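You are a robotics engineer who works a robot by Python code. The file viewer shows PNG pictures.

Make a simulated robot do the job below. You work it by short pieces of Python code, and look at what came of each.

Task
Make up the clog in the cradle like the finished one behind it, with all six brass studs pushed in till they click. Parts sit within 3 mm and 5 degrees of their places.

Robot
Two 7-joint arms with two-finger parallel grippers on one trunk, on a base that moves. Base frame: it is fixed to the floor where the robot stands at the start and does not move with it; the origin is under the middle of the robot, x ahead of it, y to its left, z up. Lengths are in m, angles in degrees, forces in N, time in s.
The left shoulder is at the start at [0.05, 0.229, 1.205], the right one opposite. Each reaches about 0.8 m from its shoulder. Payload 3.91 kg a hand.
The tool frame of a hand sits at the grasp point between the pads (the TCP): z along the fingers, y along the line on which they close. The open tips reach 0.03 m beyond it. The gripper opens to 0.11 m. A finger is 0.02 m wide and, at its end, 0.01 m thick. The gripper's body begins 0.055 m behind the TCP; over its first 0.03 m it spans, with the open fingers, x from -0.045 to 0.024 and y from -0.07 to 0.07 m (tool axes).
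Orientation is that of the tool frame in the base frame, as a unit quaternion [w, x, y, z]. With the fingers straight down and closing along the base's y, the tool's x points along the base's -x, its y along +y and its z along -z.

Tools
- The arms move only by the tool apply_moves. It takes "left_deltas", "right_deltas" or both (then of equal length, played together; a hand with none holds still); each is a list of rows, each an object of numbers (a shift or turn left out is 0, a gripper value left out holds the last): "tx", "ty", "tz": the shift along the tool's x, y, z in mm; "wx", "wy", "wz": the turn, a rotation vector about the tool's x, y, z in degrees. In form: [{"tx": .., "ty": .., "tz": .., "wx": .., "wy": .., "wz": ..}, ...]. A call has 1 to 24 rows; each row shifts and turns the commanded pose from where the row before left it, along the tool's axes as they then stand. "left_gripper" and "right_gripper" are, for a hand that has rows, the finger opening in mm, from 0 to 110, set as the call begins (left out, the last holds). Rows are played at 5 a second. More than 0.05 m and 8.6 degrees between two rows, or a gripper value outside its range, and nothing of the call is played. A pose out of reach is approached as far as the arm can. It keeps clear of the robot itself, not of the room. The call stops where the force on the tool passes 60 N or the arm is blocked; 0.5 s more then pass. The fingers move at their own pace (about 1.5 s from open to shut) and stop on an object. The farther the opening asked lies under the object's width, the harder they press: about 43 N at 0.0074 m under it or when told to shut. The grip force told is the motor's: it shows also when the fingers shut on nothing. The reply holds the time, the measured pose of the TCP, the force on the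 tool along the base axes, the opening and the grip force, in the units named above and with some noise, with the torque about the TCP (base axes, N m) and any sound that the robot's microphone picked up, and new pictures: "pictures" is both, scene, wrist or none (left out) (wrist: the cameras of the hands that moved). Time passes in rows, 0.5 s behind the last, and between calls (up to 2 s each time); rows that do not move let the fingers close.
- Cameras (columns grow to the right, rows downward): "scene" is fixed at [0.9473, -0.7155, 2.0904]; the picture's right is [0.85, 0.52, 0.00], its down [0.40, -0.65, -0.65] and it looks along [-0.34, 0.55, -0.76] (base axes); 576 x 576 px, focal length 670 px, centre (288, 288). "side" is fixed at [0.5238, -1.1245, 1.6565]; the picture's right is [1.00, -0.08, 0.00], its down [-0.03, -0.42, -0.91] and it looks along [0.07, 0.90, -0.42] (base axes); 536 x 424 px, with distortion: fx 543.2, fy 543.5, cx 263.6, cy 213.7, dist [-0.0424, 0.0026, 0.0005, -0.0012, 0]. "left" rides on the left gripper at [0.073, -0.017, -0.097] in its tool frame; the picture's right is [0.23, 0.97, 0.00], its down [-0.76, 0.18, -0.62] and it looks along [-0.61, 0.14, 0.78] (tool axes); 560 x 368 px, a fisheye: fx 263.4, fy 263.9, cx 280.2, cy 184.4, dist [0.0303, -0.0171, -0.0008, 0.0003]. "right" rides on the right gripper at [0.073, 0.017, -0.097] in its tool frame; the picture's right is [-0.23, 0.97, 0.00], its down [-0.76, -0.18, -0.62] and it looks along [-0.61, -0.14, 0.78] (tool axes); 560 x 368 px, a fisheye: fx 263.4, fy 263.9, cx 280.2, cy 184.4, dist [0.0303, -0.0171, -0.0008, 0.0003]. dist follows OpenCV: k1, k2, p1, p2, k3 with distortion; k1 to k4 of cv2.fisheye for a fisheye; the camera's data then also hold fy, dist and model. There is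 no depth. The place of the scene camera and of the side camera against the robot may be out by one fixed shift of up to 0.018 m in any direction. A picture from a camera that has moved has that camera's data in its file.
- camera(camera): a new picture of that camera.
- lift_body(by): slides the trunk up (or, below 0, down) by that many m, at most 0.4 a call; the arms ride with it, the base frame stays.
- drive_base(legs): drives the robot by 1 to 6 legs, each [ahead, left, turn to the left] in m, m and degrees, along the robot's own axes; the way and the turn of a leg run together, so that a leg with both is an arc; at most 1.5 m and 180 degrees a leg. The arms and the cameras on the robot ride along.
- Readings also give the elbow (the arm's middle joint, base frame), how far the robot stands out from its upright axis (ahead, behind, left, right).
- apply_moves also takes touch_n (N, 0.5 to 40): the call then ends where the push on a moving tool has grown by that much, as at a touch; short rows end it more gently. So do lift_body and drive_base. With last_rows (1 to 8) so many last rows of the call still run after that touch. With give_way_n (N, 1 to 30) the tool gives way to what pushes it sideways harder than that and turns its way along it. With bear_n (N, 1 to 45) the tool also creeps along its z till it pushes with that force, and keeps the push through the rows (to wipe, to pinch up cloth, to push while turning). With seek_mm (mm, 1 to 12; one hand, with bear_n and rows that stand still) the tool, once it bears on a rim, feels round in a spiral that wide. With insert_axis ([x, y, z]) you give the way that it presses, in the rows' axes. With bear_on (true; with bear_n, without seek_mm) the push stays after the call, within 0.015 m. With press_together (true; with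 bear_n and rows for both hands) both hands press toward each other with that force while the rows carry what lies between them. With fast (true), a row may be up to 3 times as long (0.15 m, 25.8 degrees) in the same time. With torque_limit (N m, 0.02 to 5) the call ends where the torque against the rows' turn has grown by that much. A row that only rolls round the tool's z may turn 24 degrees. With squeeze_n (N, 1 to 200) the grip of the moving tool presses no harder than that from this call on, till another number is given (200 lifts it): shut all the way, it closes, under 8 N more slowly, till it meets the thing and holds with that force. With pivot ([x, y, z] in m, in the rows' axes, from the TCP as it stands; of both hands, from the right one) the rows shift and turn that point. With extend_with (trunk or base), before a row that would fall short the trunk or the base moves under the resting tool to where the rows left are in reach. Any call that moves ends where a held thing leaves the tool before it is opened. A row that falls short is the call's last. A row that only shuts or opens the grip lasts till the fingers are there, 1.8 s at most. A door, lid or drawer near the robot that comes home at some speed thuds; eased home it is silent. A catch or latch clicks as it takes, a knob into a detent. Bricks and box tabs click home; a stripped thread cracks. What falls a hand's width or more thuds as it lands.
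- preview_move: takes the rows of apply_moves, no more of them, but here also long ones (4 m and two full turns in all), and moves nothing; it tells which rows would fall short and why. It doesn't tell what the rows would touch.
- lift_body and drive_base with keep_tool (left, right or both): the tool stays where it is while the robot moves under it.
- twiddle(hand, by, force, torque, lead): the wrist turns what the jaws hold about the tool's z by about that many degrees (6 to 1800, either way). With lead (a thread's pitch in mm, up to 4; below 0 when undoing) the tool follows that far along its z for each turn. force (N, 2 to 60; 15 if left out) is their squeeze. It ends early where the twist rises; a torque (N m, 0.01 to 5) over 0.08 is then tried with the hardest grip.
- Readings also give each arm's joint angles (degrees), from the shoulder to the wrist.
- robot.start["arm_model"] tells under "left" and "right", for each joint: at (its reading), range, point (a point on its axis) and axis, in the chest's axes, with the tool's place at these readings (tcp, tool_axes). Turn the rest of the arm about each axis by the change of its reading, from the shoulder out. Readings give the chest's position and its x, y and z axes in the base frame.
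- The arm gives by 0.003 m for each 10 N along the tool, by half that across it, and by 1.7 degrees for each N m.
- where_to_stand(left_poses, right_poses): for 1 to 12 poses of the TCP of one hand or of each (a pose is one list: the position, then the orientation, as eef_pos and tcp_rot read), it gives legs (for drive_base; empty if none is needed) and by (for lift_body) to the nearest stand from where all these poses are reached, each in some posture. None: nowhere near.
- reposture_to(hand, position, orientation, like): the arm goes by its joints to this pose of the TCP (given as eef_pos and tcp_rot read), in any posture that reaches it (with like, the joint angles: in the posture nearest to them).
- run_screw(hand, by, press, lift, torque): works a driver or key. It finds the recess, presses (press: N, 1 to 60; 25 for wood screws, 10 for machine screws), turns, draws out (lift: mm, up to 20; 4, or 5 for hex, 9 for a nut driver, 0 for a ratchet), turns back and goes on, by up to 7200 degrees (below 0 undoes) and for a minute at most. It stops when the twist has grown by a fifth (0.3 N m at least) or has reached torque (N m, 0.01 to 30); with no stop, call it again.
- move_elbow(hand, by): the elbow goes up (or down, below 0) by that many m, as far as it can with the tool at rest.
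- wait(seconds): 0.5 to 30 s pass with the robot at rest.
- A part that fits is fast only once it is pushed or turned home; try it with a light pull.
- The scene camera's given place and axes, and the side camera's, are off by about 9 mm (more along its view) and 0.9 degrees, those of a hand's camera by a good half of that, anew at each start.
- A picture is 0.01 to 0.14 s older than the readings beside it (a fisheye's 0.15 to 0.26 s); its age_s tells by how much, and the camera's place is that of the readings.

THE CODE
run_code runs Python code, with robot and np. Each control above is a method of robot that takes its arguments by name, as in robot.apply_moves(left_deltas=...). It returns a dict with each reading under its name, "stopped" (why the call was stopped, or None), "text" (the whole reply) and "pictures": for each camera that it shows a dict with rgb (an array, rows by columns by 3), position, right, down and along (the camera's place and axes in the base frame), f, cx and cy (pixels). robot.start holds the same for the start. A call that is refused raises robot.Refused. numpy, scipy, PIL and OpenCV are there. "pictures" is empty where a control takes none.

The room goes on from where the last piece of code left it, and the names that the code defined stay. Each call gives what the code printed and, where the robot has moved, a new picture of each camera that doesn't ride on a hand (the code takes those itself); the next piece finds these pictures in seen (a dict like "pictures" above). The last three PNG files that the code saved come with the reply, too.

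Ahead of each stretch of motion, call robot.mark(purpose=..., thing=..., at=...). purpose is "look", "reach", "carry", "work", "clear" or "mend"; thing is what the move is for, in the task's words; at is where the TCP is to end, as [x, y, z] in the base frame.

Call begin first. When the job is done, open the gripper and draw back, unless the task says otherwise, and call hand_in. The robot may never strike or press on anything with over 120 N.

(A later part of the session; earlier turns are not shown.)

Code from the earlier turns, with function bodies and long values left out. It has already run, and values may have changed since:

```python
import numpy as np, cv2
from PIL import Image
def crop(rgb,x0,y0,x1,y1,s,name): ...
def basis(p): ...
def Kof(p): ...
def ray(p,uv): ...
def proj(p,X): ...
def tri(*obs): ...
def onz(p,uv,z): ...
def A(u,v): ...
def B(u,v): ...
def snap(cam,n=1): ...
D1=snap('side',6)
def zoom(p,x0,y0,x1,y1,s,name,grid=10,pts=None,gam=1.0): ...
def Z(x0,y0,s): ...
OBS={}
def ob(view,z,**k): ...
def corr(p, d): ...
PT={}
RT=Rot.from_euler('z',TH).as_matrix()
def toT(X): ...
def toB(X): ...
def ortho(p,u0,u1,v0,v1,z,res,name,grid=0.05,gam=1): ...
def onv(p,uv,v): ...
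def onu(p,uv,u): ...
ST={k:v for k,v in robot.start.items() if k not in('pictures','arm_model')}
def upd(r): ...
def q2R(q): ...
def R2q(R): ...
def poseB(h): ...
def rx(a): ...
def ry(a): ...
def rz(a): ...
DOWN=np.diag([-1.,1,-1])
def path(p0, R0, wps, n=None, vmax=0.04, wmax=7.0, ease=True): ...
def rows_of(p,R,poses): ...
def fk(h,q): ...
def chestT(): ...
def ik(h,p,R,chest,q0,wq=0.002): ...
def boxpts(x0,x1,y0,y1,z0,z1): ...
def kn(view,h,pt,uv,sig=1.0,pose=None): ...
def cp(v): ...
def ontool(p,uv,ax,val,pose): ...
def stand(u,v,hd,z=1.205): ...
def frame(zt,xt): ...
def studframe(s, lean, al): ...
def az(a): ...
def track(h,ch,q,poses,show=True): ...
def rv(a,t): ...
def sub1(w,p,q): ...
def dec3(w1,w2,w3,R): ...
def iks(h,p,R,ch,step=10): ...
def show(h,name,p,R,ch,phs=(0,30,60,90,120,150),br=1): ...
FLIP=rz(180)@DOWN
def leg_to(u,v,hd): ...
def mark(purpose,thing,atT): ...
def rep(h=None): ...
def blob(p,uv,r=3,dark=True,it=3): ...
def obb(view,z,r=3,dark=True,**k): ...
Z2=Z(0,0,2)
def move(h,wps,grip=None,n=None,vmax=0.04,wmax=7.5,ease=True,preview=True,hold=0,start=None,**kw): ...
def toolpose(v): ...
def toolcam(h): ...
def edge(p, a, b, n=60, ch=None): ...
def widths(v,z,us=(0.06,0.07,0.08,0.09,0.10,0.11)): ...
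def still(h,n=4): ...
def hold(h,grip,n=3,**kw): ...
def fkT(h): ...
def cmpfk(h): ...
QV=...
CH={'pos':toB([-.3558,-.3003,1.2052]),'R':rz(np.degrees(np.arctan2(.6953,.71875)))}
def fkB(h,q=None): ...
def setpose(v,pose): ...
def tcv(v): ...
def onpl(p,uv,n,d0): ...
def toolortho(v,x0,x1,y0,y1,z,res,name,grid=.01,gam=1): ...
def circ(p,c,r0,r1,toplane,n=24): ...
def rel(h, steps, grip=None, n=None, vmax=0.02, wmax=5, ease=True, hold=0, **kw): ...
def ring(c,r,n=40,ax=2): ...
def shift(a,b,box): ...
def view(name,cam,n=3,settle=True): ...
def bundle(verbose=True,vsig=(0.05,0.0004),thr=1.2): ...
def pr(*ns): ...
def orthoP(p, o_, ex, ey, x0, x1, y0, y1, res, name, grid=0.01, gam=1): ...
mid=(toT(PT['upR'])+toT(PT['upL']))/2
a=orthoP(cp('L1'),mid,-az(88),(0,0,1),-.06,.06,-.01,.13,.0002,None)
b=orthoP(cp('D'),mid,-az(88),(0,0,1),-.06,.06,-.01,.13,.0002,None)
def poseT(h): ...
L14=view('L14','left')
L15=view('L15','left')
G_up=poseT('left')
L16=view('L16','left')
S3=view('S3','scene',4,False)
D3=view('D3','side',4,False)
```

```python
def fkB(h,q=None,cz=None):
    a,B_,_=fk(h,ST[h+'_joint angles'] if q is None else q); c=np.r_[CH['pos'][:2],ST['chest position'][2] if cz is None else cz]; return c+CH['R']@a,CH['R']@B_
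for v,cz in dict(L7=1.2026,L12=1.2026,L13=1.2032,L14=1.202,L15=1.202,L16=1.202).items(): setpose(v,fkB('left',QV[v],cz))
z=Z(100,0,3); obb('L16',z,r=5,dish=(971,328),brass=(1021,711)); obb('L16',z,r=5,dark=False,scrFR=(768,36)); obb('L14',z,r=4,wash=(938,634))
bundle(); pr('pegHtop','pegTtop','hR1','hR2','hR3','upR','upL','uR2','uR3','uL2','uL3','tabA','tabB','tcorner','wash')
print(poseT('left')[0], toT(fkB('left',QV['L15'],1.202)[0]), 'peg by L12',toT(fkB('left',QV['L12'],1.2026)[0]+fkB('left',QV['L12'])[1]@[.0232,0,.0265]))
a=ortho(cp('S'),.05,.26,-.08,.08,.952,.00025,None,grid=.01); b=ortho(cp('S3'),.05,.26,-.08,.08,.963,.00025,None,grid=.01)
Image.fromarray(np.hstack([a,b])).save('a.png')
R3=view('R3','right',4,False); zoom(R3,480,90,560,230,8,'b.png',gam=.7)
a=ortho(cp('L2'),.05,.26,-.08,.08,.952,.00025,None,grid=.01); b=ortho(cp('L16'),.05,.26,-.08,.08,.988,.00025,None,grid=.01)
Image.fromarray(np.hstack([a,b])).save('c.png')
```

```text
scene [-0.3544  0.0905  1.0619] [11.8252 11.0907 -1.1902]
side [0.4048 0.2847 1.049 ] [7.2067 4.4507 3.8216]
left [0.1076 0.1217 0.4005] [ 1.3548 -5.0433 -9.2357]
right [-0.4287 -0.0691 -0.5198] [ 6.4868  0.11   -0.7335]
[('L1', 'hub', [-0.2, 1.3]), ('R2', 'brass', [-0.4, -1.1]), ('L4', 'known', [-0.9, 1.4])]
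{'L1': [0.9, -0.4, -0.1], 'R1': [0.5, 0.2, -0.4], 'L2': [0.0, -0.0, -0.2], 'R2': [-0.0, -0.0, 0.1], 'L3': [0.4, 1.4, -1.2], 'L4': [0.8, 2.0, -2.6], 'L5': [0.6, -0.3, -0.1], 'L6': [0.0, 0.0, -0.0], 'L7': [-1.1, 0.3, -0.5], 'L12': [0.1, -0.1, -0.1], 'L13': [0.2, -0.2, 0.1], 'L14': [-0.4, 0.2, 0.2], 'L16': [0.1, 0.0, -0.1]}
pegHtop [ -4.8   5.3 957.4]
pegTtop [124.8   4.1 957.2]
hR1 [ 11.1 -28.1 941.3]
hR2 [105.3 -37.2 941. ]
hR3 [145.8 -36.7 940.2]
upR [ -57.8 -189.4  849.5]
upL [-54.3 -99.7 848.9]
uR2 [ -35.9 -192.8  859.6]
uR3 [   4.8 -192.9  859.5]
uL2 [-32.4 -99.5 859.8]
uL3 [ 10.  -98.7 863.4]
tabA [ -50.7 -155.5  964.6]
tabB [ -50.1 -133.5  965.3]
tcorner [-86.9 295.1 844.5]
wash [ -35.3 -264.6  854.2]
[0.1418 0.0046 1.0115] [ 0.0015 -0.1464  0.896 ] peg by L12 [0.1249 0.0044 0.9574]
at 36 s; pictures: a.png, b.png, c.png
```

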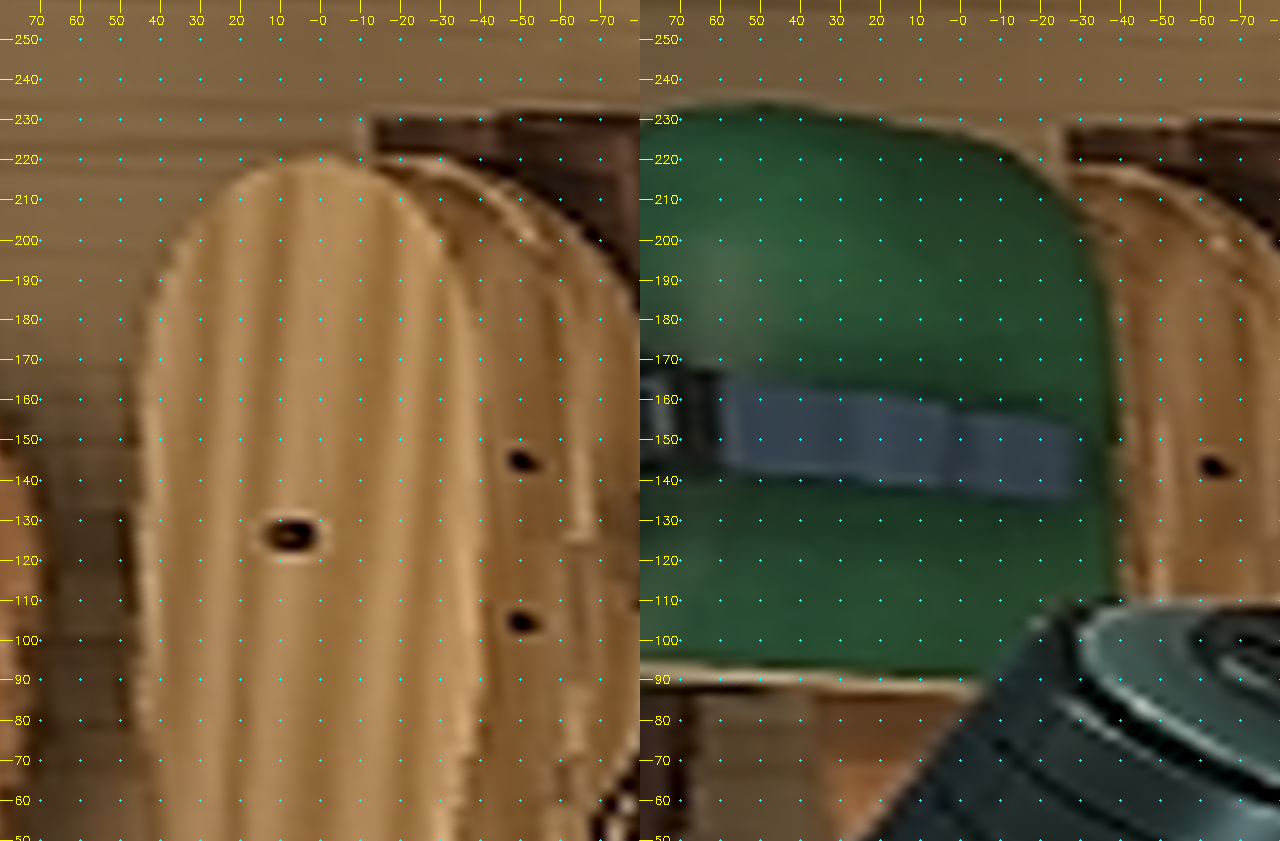

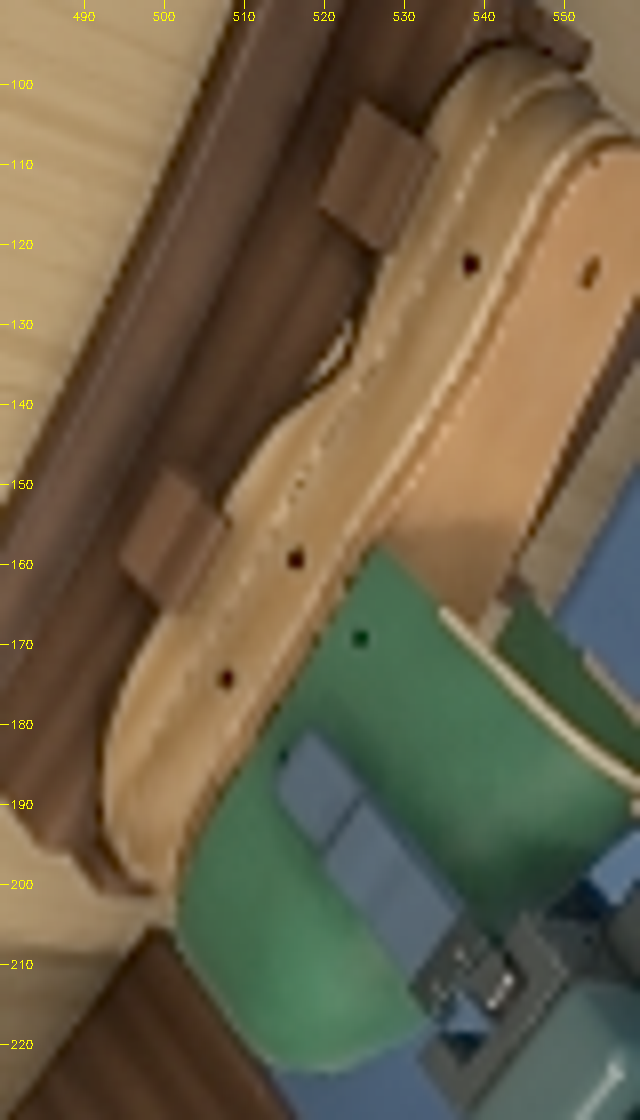

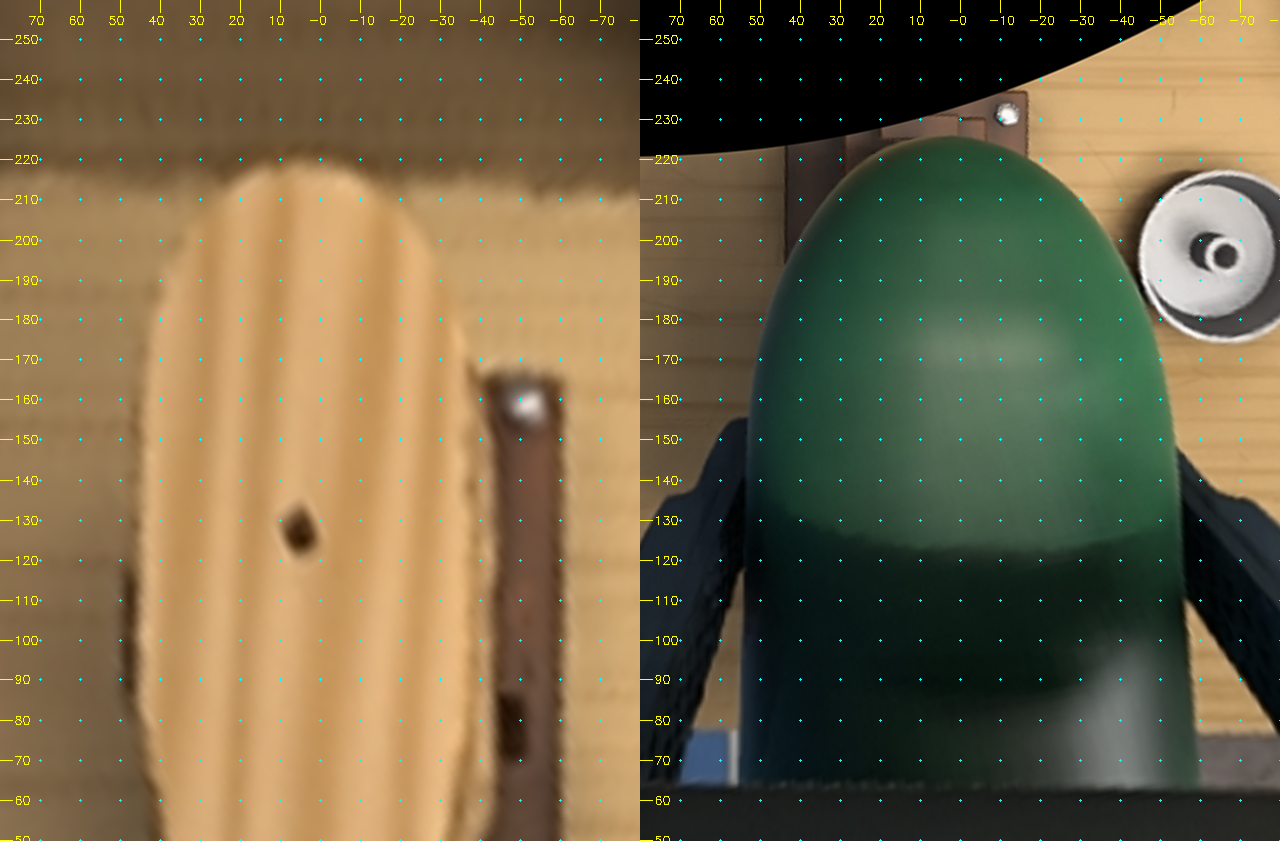

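```python
R3c=cp('R3')
for uv in[(524.6,169.2),(515,183.8)]:
    b_=blob(R3,uv,2); print(onv(R3c,b_,-.0415))
for n in('hR2','hR3'): print(onv(R3c,OBS[n]['R2'],-.037))
z0=poseT('left')[0][2]
rel('left',[(0,.4,38)],n=10,ease=False,touch_n=6)
L17=view('L17','left'); rep('left'); print('sank',z0-poseT('left')[0][2])
R3=view('R3','right',4,False); zoom(R3,480,110,560,230,9,'b.png',gam=.7); S3=view('S3','scene',4,False); zoom(S3,370,120,450,200,12,'a.png',gam=.8)
```

```text
[ 0.1056 -0.0415  0.9735]
[ 0.1446 -0.0415  0.9718]
[ 0.1048 -0.037   0.9387]
[ 0.1451 -0.037   0.9384]
>> left joints allow a turn about the tool's z of: [190.0, -150.0]
>> stopped in row 10 (left hand): the force on the tool changed by as much as was asked; the commanded pose now lies on the row's line, as far along as the tool got
t 38.4 stopped stopped in row 10 (left hand): the force on the tool changed by as much as was asked; the commanded pose now lies on the row's line, as far along as the tool got base [-0.3529 -0.2996] 19.8 chest z 1.202
left [0.1425 0.0041 0.9775] z [ 0.    -0.002 -1.   ] x [ 1.    -0.004  0.   ] F [1.  0.2 0.2] M [ 0.03  0.03 -0.02] open 0.0909 33.7 
   q [95.9, 19.2, -107.9, 65.9, -78.1, 77.8, 24.8] elbow [-0.135  0.112  1.229]
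t 38.9 stopped None base [-0.3528 -0.2995] 19.8 chest z 1.202
left [0.1424 0.005  0.9775] z [ 0.001 -0.002 -1.   ] x [ 1.    -0.004  0.001] F [ 1.1 -0.9 -0.8] M [-0.    0.04  0.01] open 0.0909 33.7 
   q [95.9, 19.3, -107.9, 65.9, -78.1, 77.8, 24.7] elbow [-0.134  0.111  1.229]
sank 0.033991999662890016
at 39 s; pictures: scene, side, b.png, a.png
```

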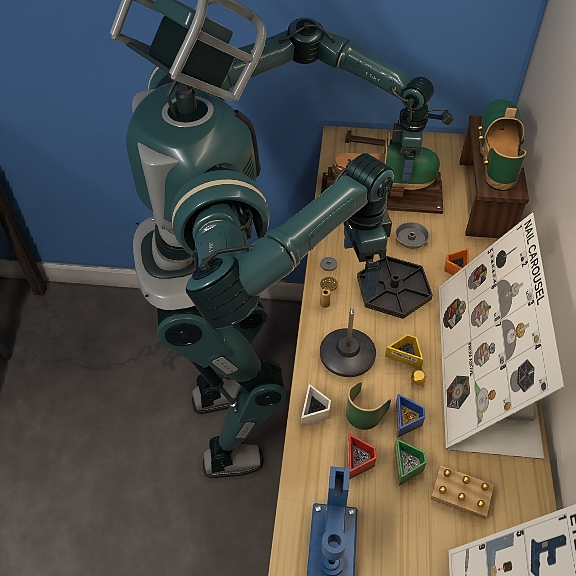

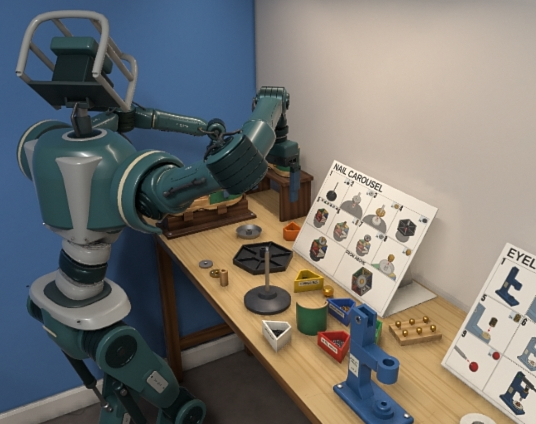

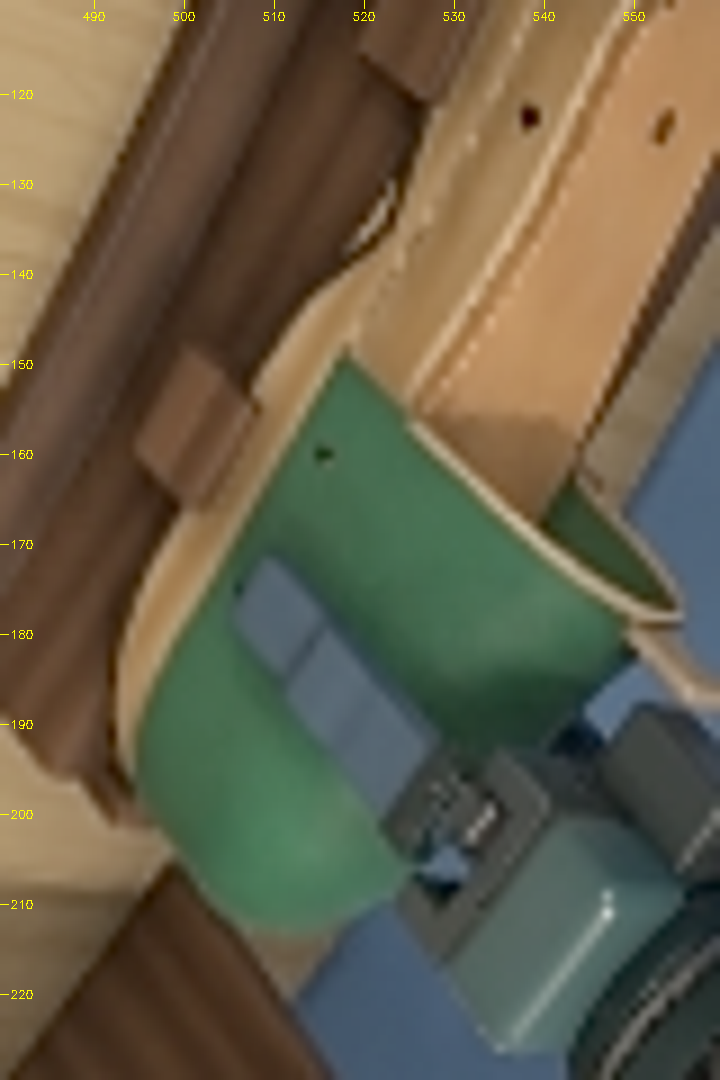

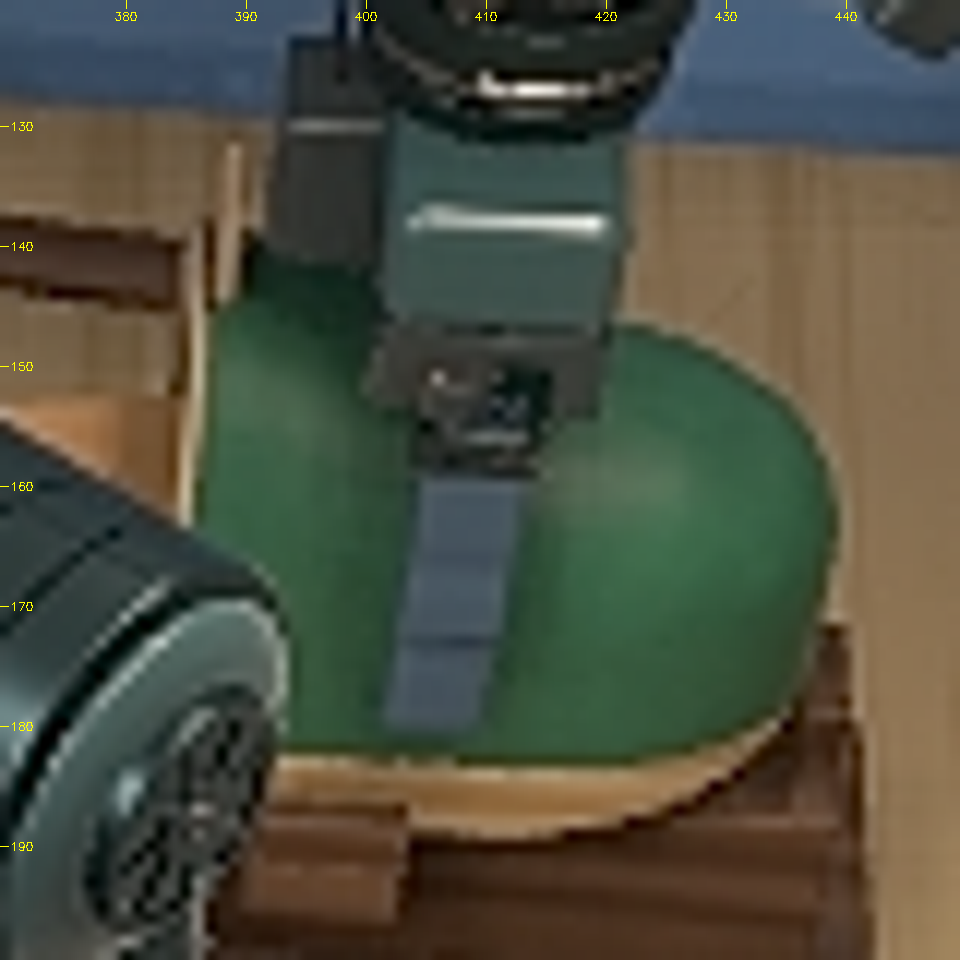

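```python
R3c=cp('R3'); b_=blob(R3,(515.4,159.9),2); print(b_,onv(R3c,b_,-.0418))
b1_=blob(R3,OBS['hR1']['R2'],2); print('hR1 now',b1_,'then',OBS['hR1']['R2'])
print('sole hR2',onv(R3c,OBS['hR2']['R2'],-.037))
D3=view('D3','side',4,False); zoom(D3,190,170,250,220,16,'a.png',gam=.8)
b_=blob(D3,(215,201),2); print(b_,onv(cp('D'),b_,-.0418),onv(cp('D'),OBS['hR2']['D'],-.037))
```

```text
[515.4522 159.9755] [ 0.1059 -0.0418  0.94  ]
hR1 now [538.4098 122.532 ] then (np.float64(538.3863414634146), np.float64(122.73528455284551))
sole hR2 [ 0.1048 -0.037   0.9387]
[215.5106 200.2785] [ 0.1067 -0.0418  0.9404] [ 0.1052 -0.037   0.9408]
at 39 s; pictures: a.png
```

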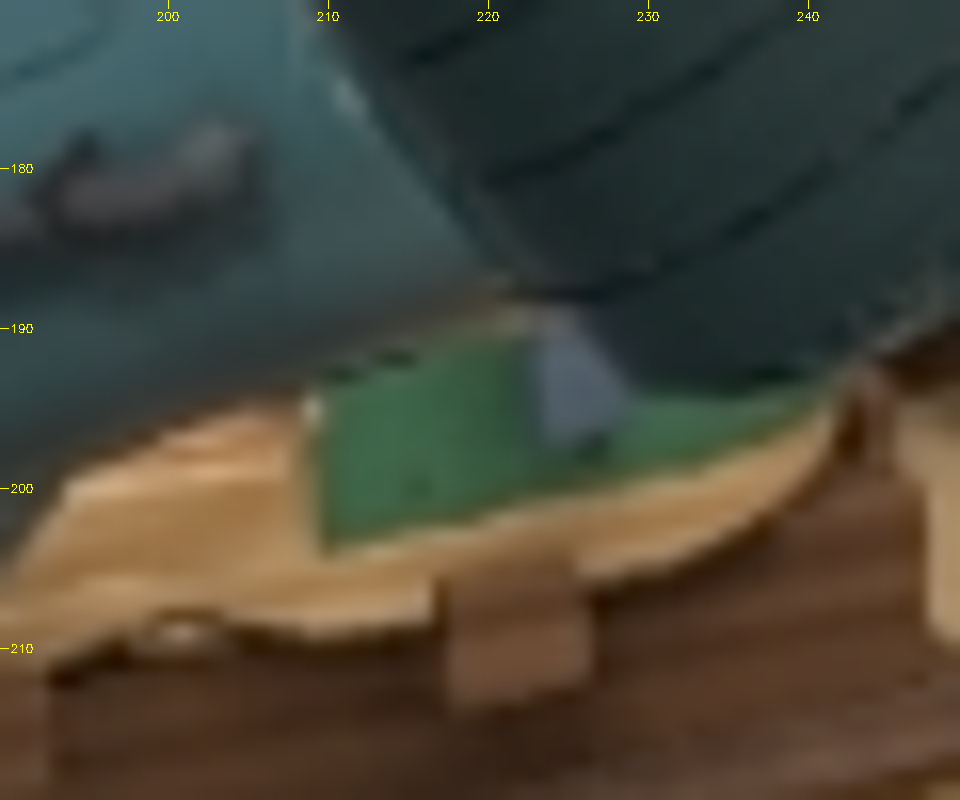

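```python
mark('carry','toe upper',(.141,.0045,.9775))
rel('left',[(-1.3,0,0)],n=2,ease=False)
upd(robot.wait(seconds=.5)); rep('left')
R3=view('R3','right',4,False); R3c=cp('R3'); b_=blob(R3,(515.4,159.5),2); print(b_,onv(R3c,b_,-.0418))
D3=view('D3','side',4,False); b_=blob(D3,(215,200.3),2); print(b_,onv(cp('D'),b_,-.0418))
```

```text
>> left joints allow a turn about the tool's z of: [190.0, -150.0]
t 39.5 stopped None base [-0.3528 -0.2995] 19.8 chest z 1.202
left [0.1412 0.0047 0.9779] z [ 0.001 -0.001 -1.   ] x [ 1.    -0.005  0.001] F [ 0.1  1.1 -0.2] M [ 0.03  0.04 -0.02] open 0.0909 33.8 
   q [96.0, 19.5, -107.9, 66.4, -78.2, 77.8, 24.9] elbow [-0.135  0.114  1.229]
t 40.0 stopped None base [-0.3528 -0.2995] 19.8 chest z 1.202
left [0.1414 0.0052 0.978 ] z [ 0.001 -0.001 -1.   ] x [ 1.    -0.004  0.001] F [ 0.5 -0.3  0.1] M [ 0.1   0.05 -0.04] open 0.0909 34.3 
   q [96.0, 19.5, -107.9, 66.3, -78.2, 77.8, 24.9] elbow [-0.135  0.114  1.229]
[515.79   159.8327] [ 0.1051 -0.0418  0.9406]
[215.0925 200.0407] [ 0.1052 -0.0418  0.9416]
at 40 s; pictures: scene, side
```

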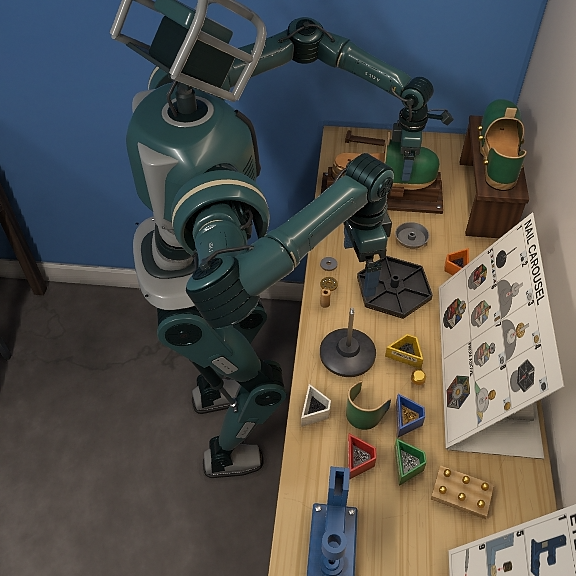

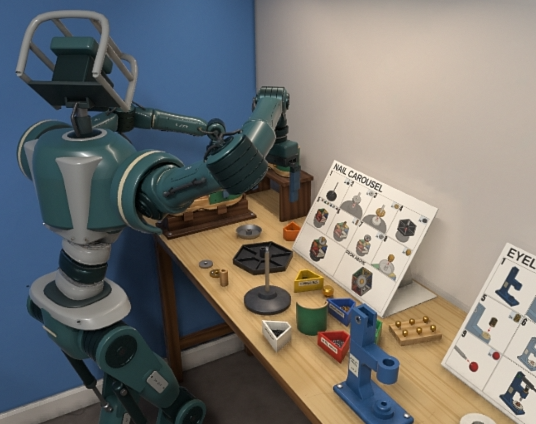

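```python
mark('clear','toe upper',(.08,.16,1.13))
hold('left',110,1)
move('left',[((.1414,.005,1.03),rz(-.3)@FLIP),((.138,.02,1.10),rz(-.3)@FLIP),((.08,.16,1.13),FLIP)],vmax=.035)
L18=view('L18','left'); zoom(L18,200,0,560,300,3,'a.png',grid=20)
R3=view('R3','right',4,False); zoom(R3,480,110,560,230,9,'b.png',gam=.7); R3c=cp('R3')
for uv in[(515.8,159.8),(507,174.5)]: b_=blob(R3,uv,2); print(b_,onv(R3c,b_,-.0418))
```

```text
>> left joints allow a turn about the tool's z of: [190.0, -150.0]
t 41.0 stopped None base [-0.3528 -0.2995] 19.8 chest z 1.202
left [0.1414 0.0052 0.978 ] z [ 0.001 -0.001 -1.   ] x [ 1.    -0.004  0.001] F [ 0.1 -0.4  0.3] M [0.03 0.03 0.01] open 0.1097 0.0 
   q [96.0, 19.5, -107.9, 66.3, -78.2, 77.8, 24.9] elbow [-0.135  0.114  1.229]
>> left joints allow a turn about the tool's z of: [180.0, -170.0]
t 43.5 stopped None base [-0.3528 -0.2995] 19.8 chest z 1.2031
left [0.0809 0.1589 1.1321] z [ 0.002 -0.003 -1.   ] x [ 1.    -0.004  0.002] F [ 0.1 -0.2  0.3] M [-0.02 -0.01  0.  ] open 0.1097 0.0 
   q [111.0, 38.2, -104.8, 66.6, -74.2, 95.0, 7.2] elbow [-0.219  0.18   1.286]
[515.6975 159.4417] [ 0.1042 -0.0418  0.9416]
[506.9814 174.6708] [ 0.1444 -0.0418  0.9419]
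at 44 s; pictures: scene, side, a.png, b.png
```

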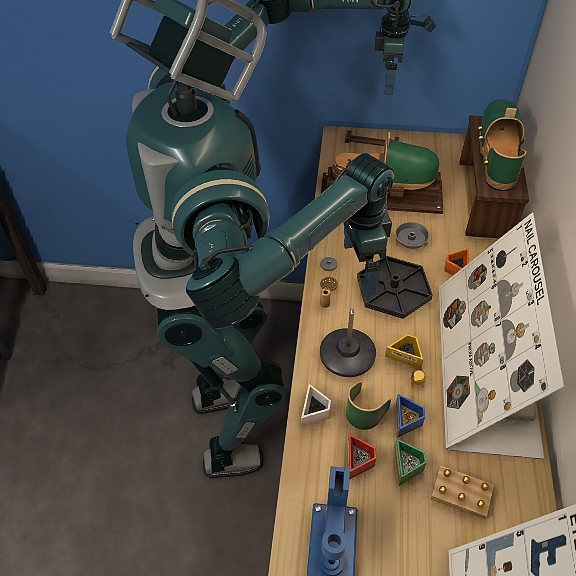

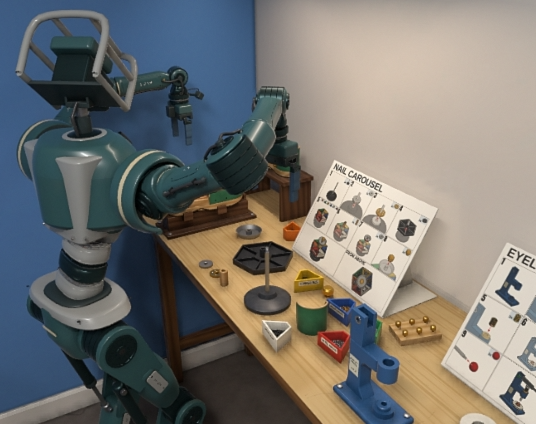

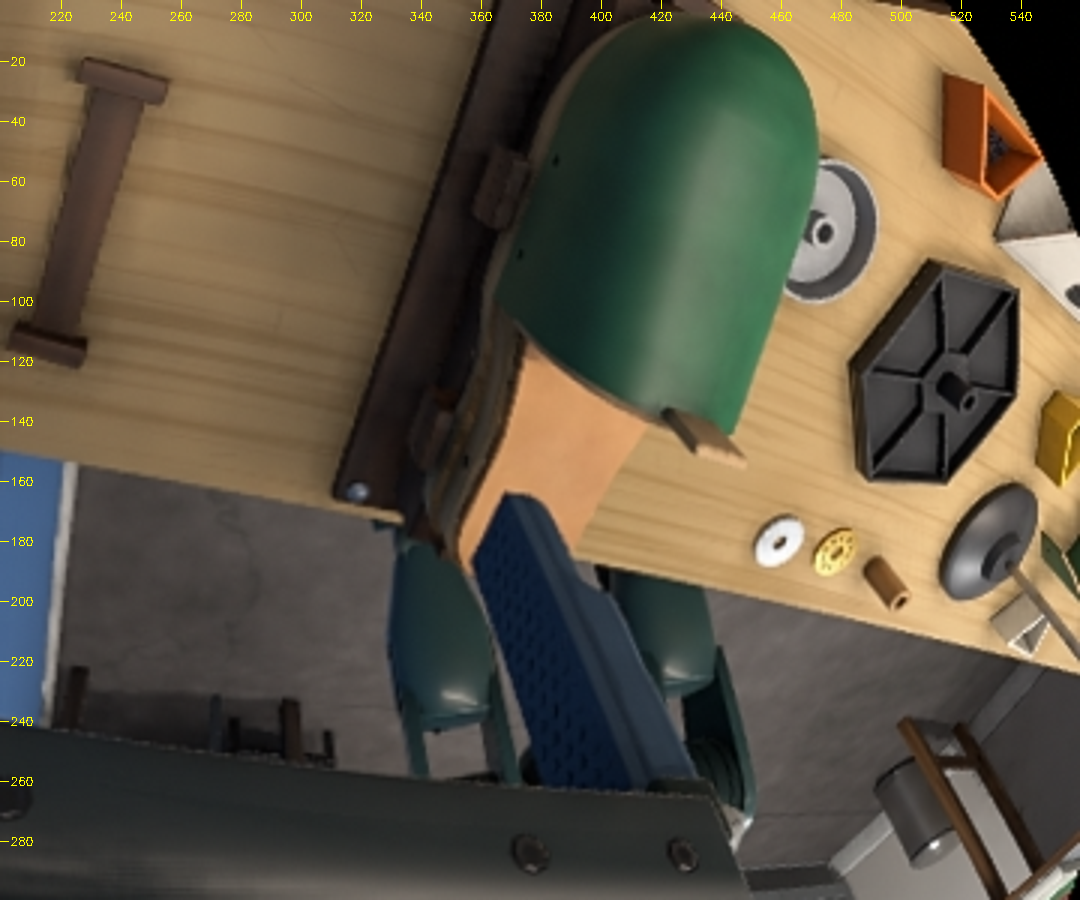

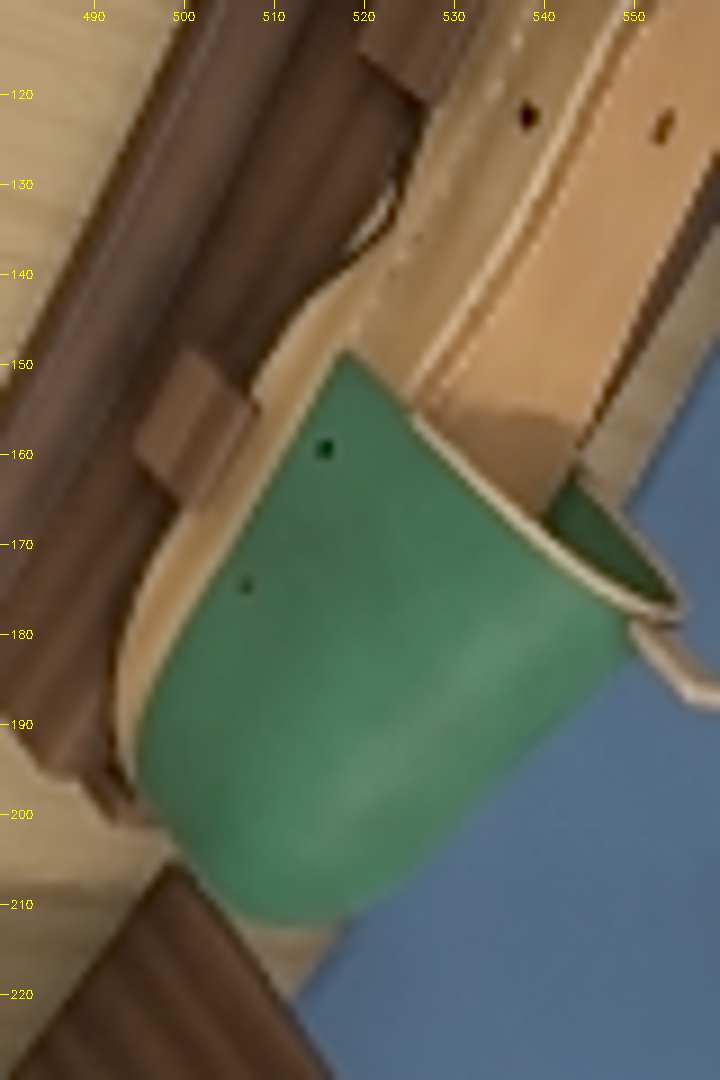

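```python
z=Z(110,30,7); ob('R2',z,hbL=(889,214),htL=(873,252),hbR=(742,438),htR=(715,497),hhL=(817,178),hhR=(668,408))
z=Z(295,370,6); ob('S',z,htL=(401,70),hbL=(394,120),htR=(573,177))
z=Z(10,110,4); ob('L1',z,hbL=(674,329),htL=(665,361),hbR=(668,401),htR=(657,428),hhL=(636,333),hhR=(636,408))
bundle(False); pr('hbL','htL','hbR','htR','hhL','hhR')
a=ortho(cp('R2'),0,.14,-.73,-.59,.849,.00025,None,grid=.01); b=ortho(cp('R2'),0,.14,-.73,-.59,.91,.00025,None,grid=.01)
c=ortho(cp('S'),0,.14,-.73,-.59,.849,.00025,None,grid=.01); d=ortho(cp('S'),0,.14,-.73,-.59,.91,.00025,None,grid=.01)
Image.fromarray(np.vstack([np.hstack([a,b]),np.hstack([c,d])])).save('a.png')
zoom(D1,245,125,310,185,16,'b.png',gam=.8)
```

```text
hbL [  53.6 -617.1  849.2]
htL [  55.1 -615.5  879.9]
hbR [ 112.5 -651.5  850.8]
htR [ 116.1 -651.8  879.2]
hhL [  41.  -632.5  865.3]
hhR [  99.6 -666.   868.3]
at 44 s; pictures: a.png, b.png
```

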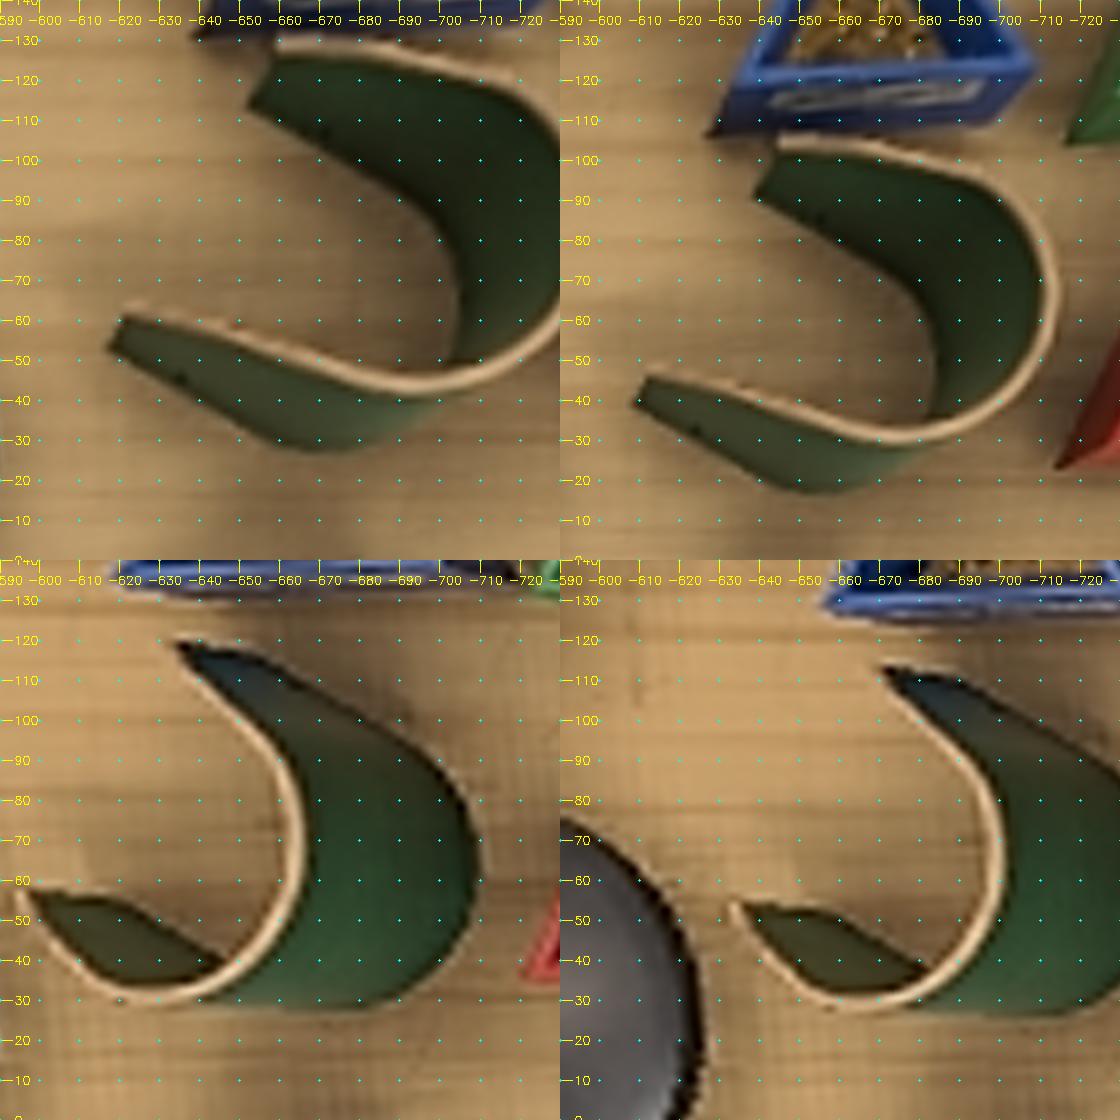

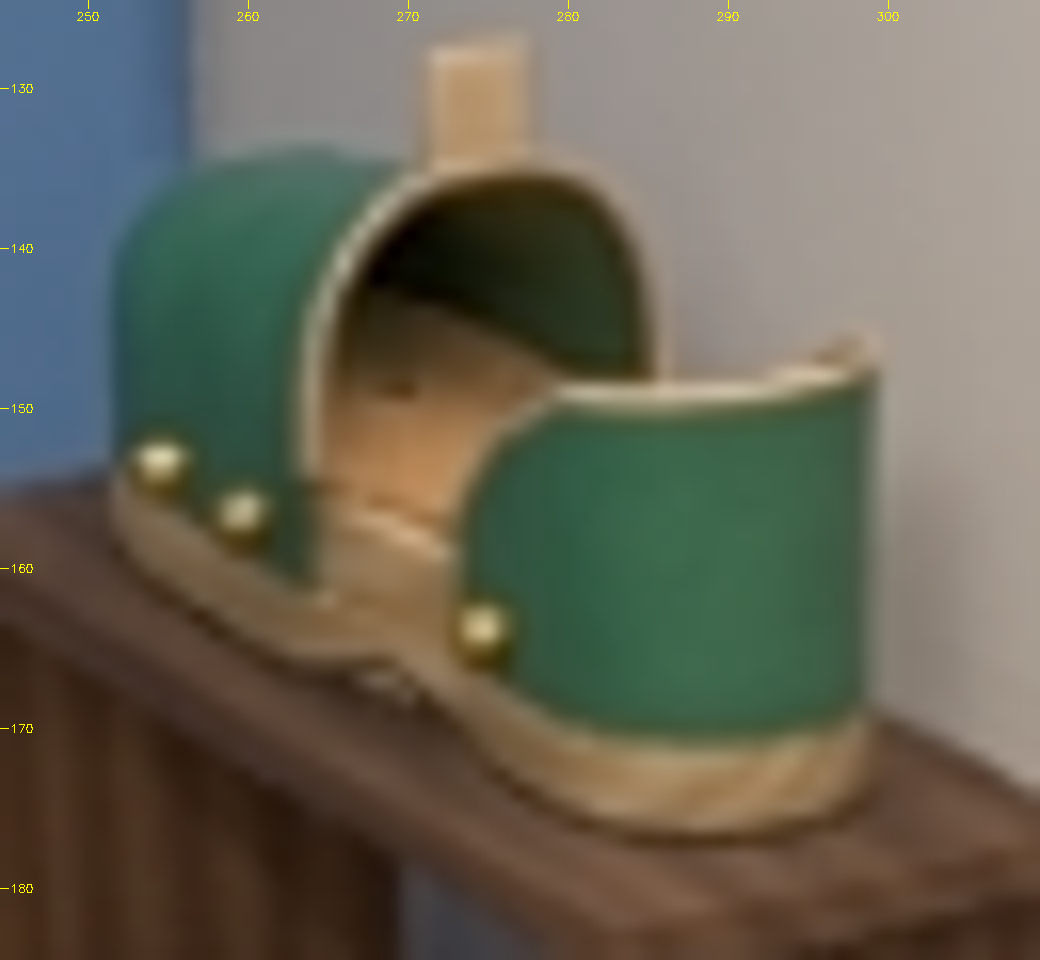

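```python
mark('reach','heel piece',(.0676,-.6617,.912))
move('right',[((.055,-.635,1.10),rz(-100)@DOWN@rz(0)),((.0676,-.6617,.985),rz(60)@FLIP)],grip=90,wmax=7.2)
R4=view('R4','right'); zoom(R4,0,0,560,368,2,'a.png',grid=20)
```

```text
>> right joints allow a turn about the tool's z of: [240.0, -140.0]
t 48.9 stopped None base [-0.3528 -0.2995] 19.8 chest z 1.2038
right [ 0.0671 -0.6636  0.9842] z [-0.001  0.003 -1.   ] x [0.502 0.865 0.002] F [ 0.4 -1.2 -0.2] M [0.01 0.03 0.02] open 0.0899 0.2 
   q [8.3, 122.9, -40.9, 119.3, -70.3, 50.0, -32.9] elbow [-0.152 -0.752  1.36 ]
at 49 s; pictures: scene, side, a.png
```

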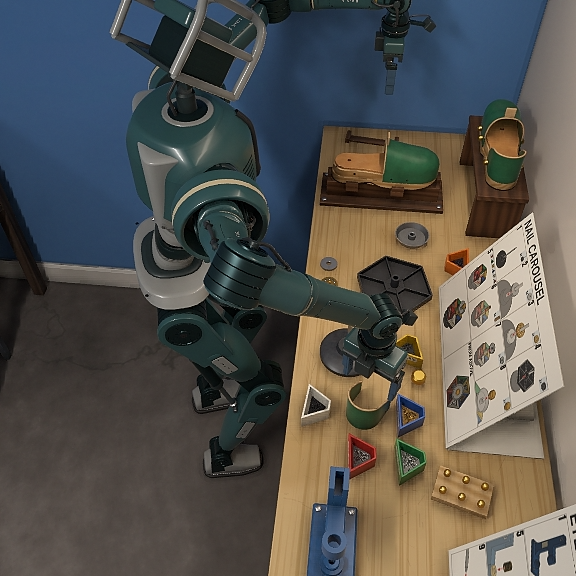

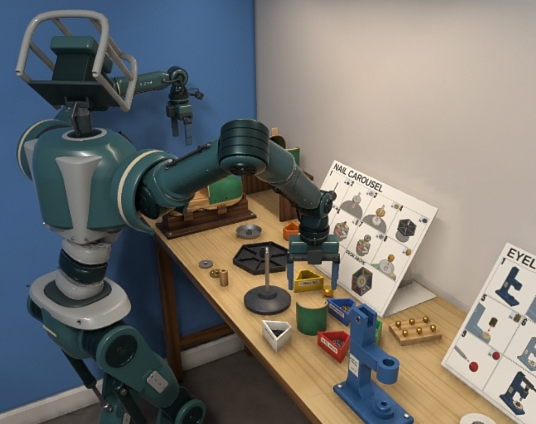

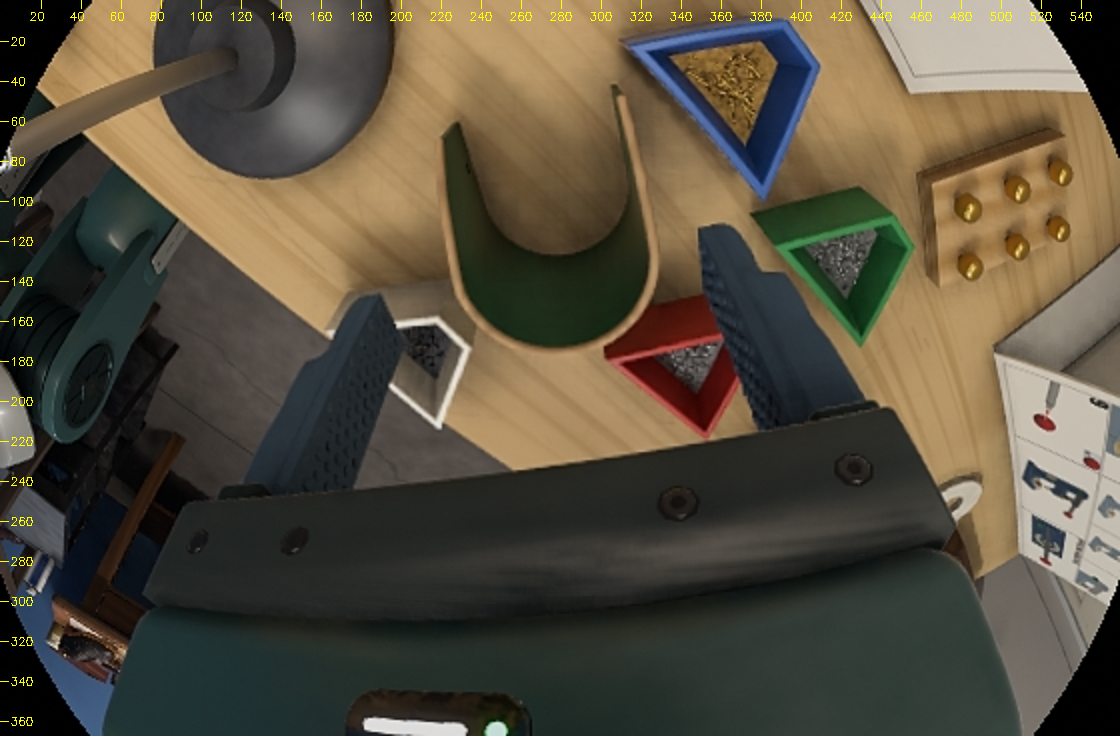

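```python
zoom(R4,450,55,545,150,11,'a.png'); zoom(R4,165,30,375,200,6,'b.png',gam=.7)
```

```text
at 49 s; pictures: a.png, b.png
```

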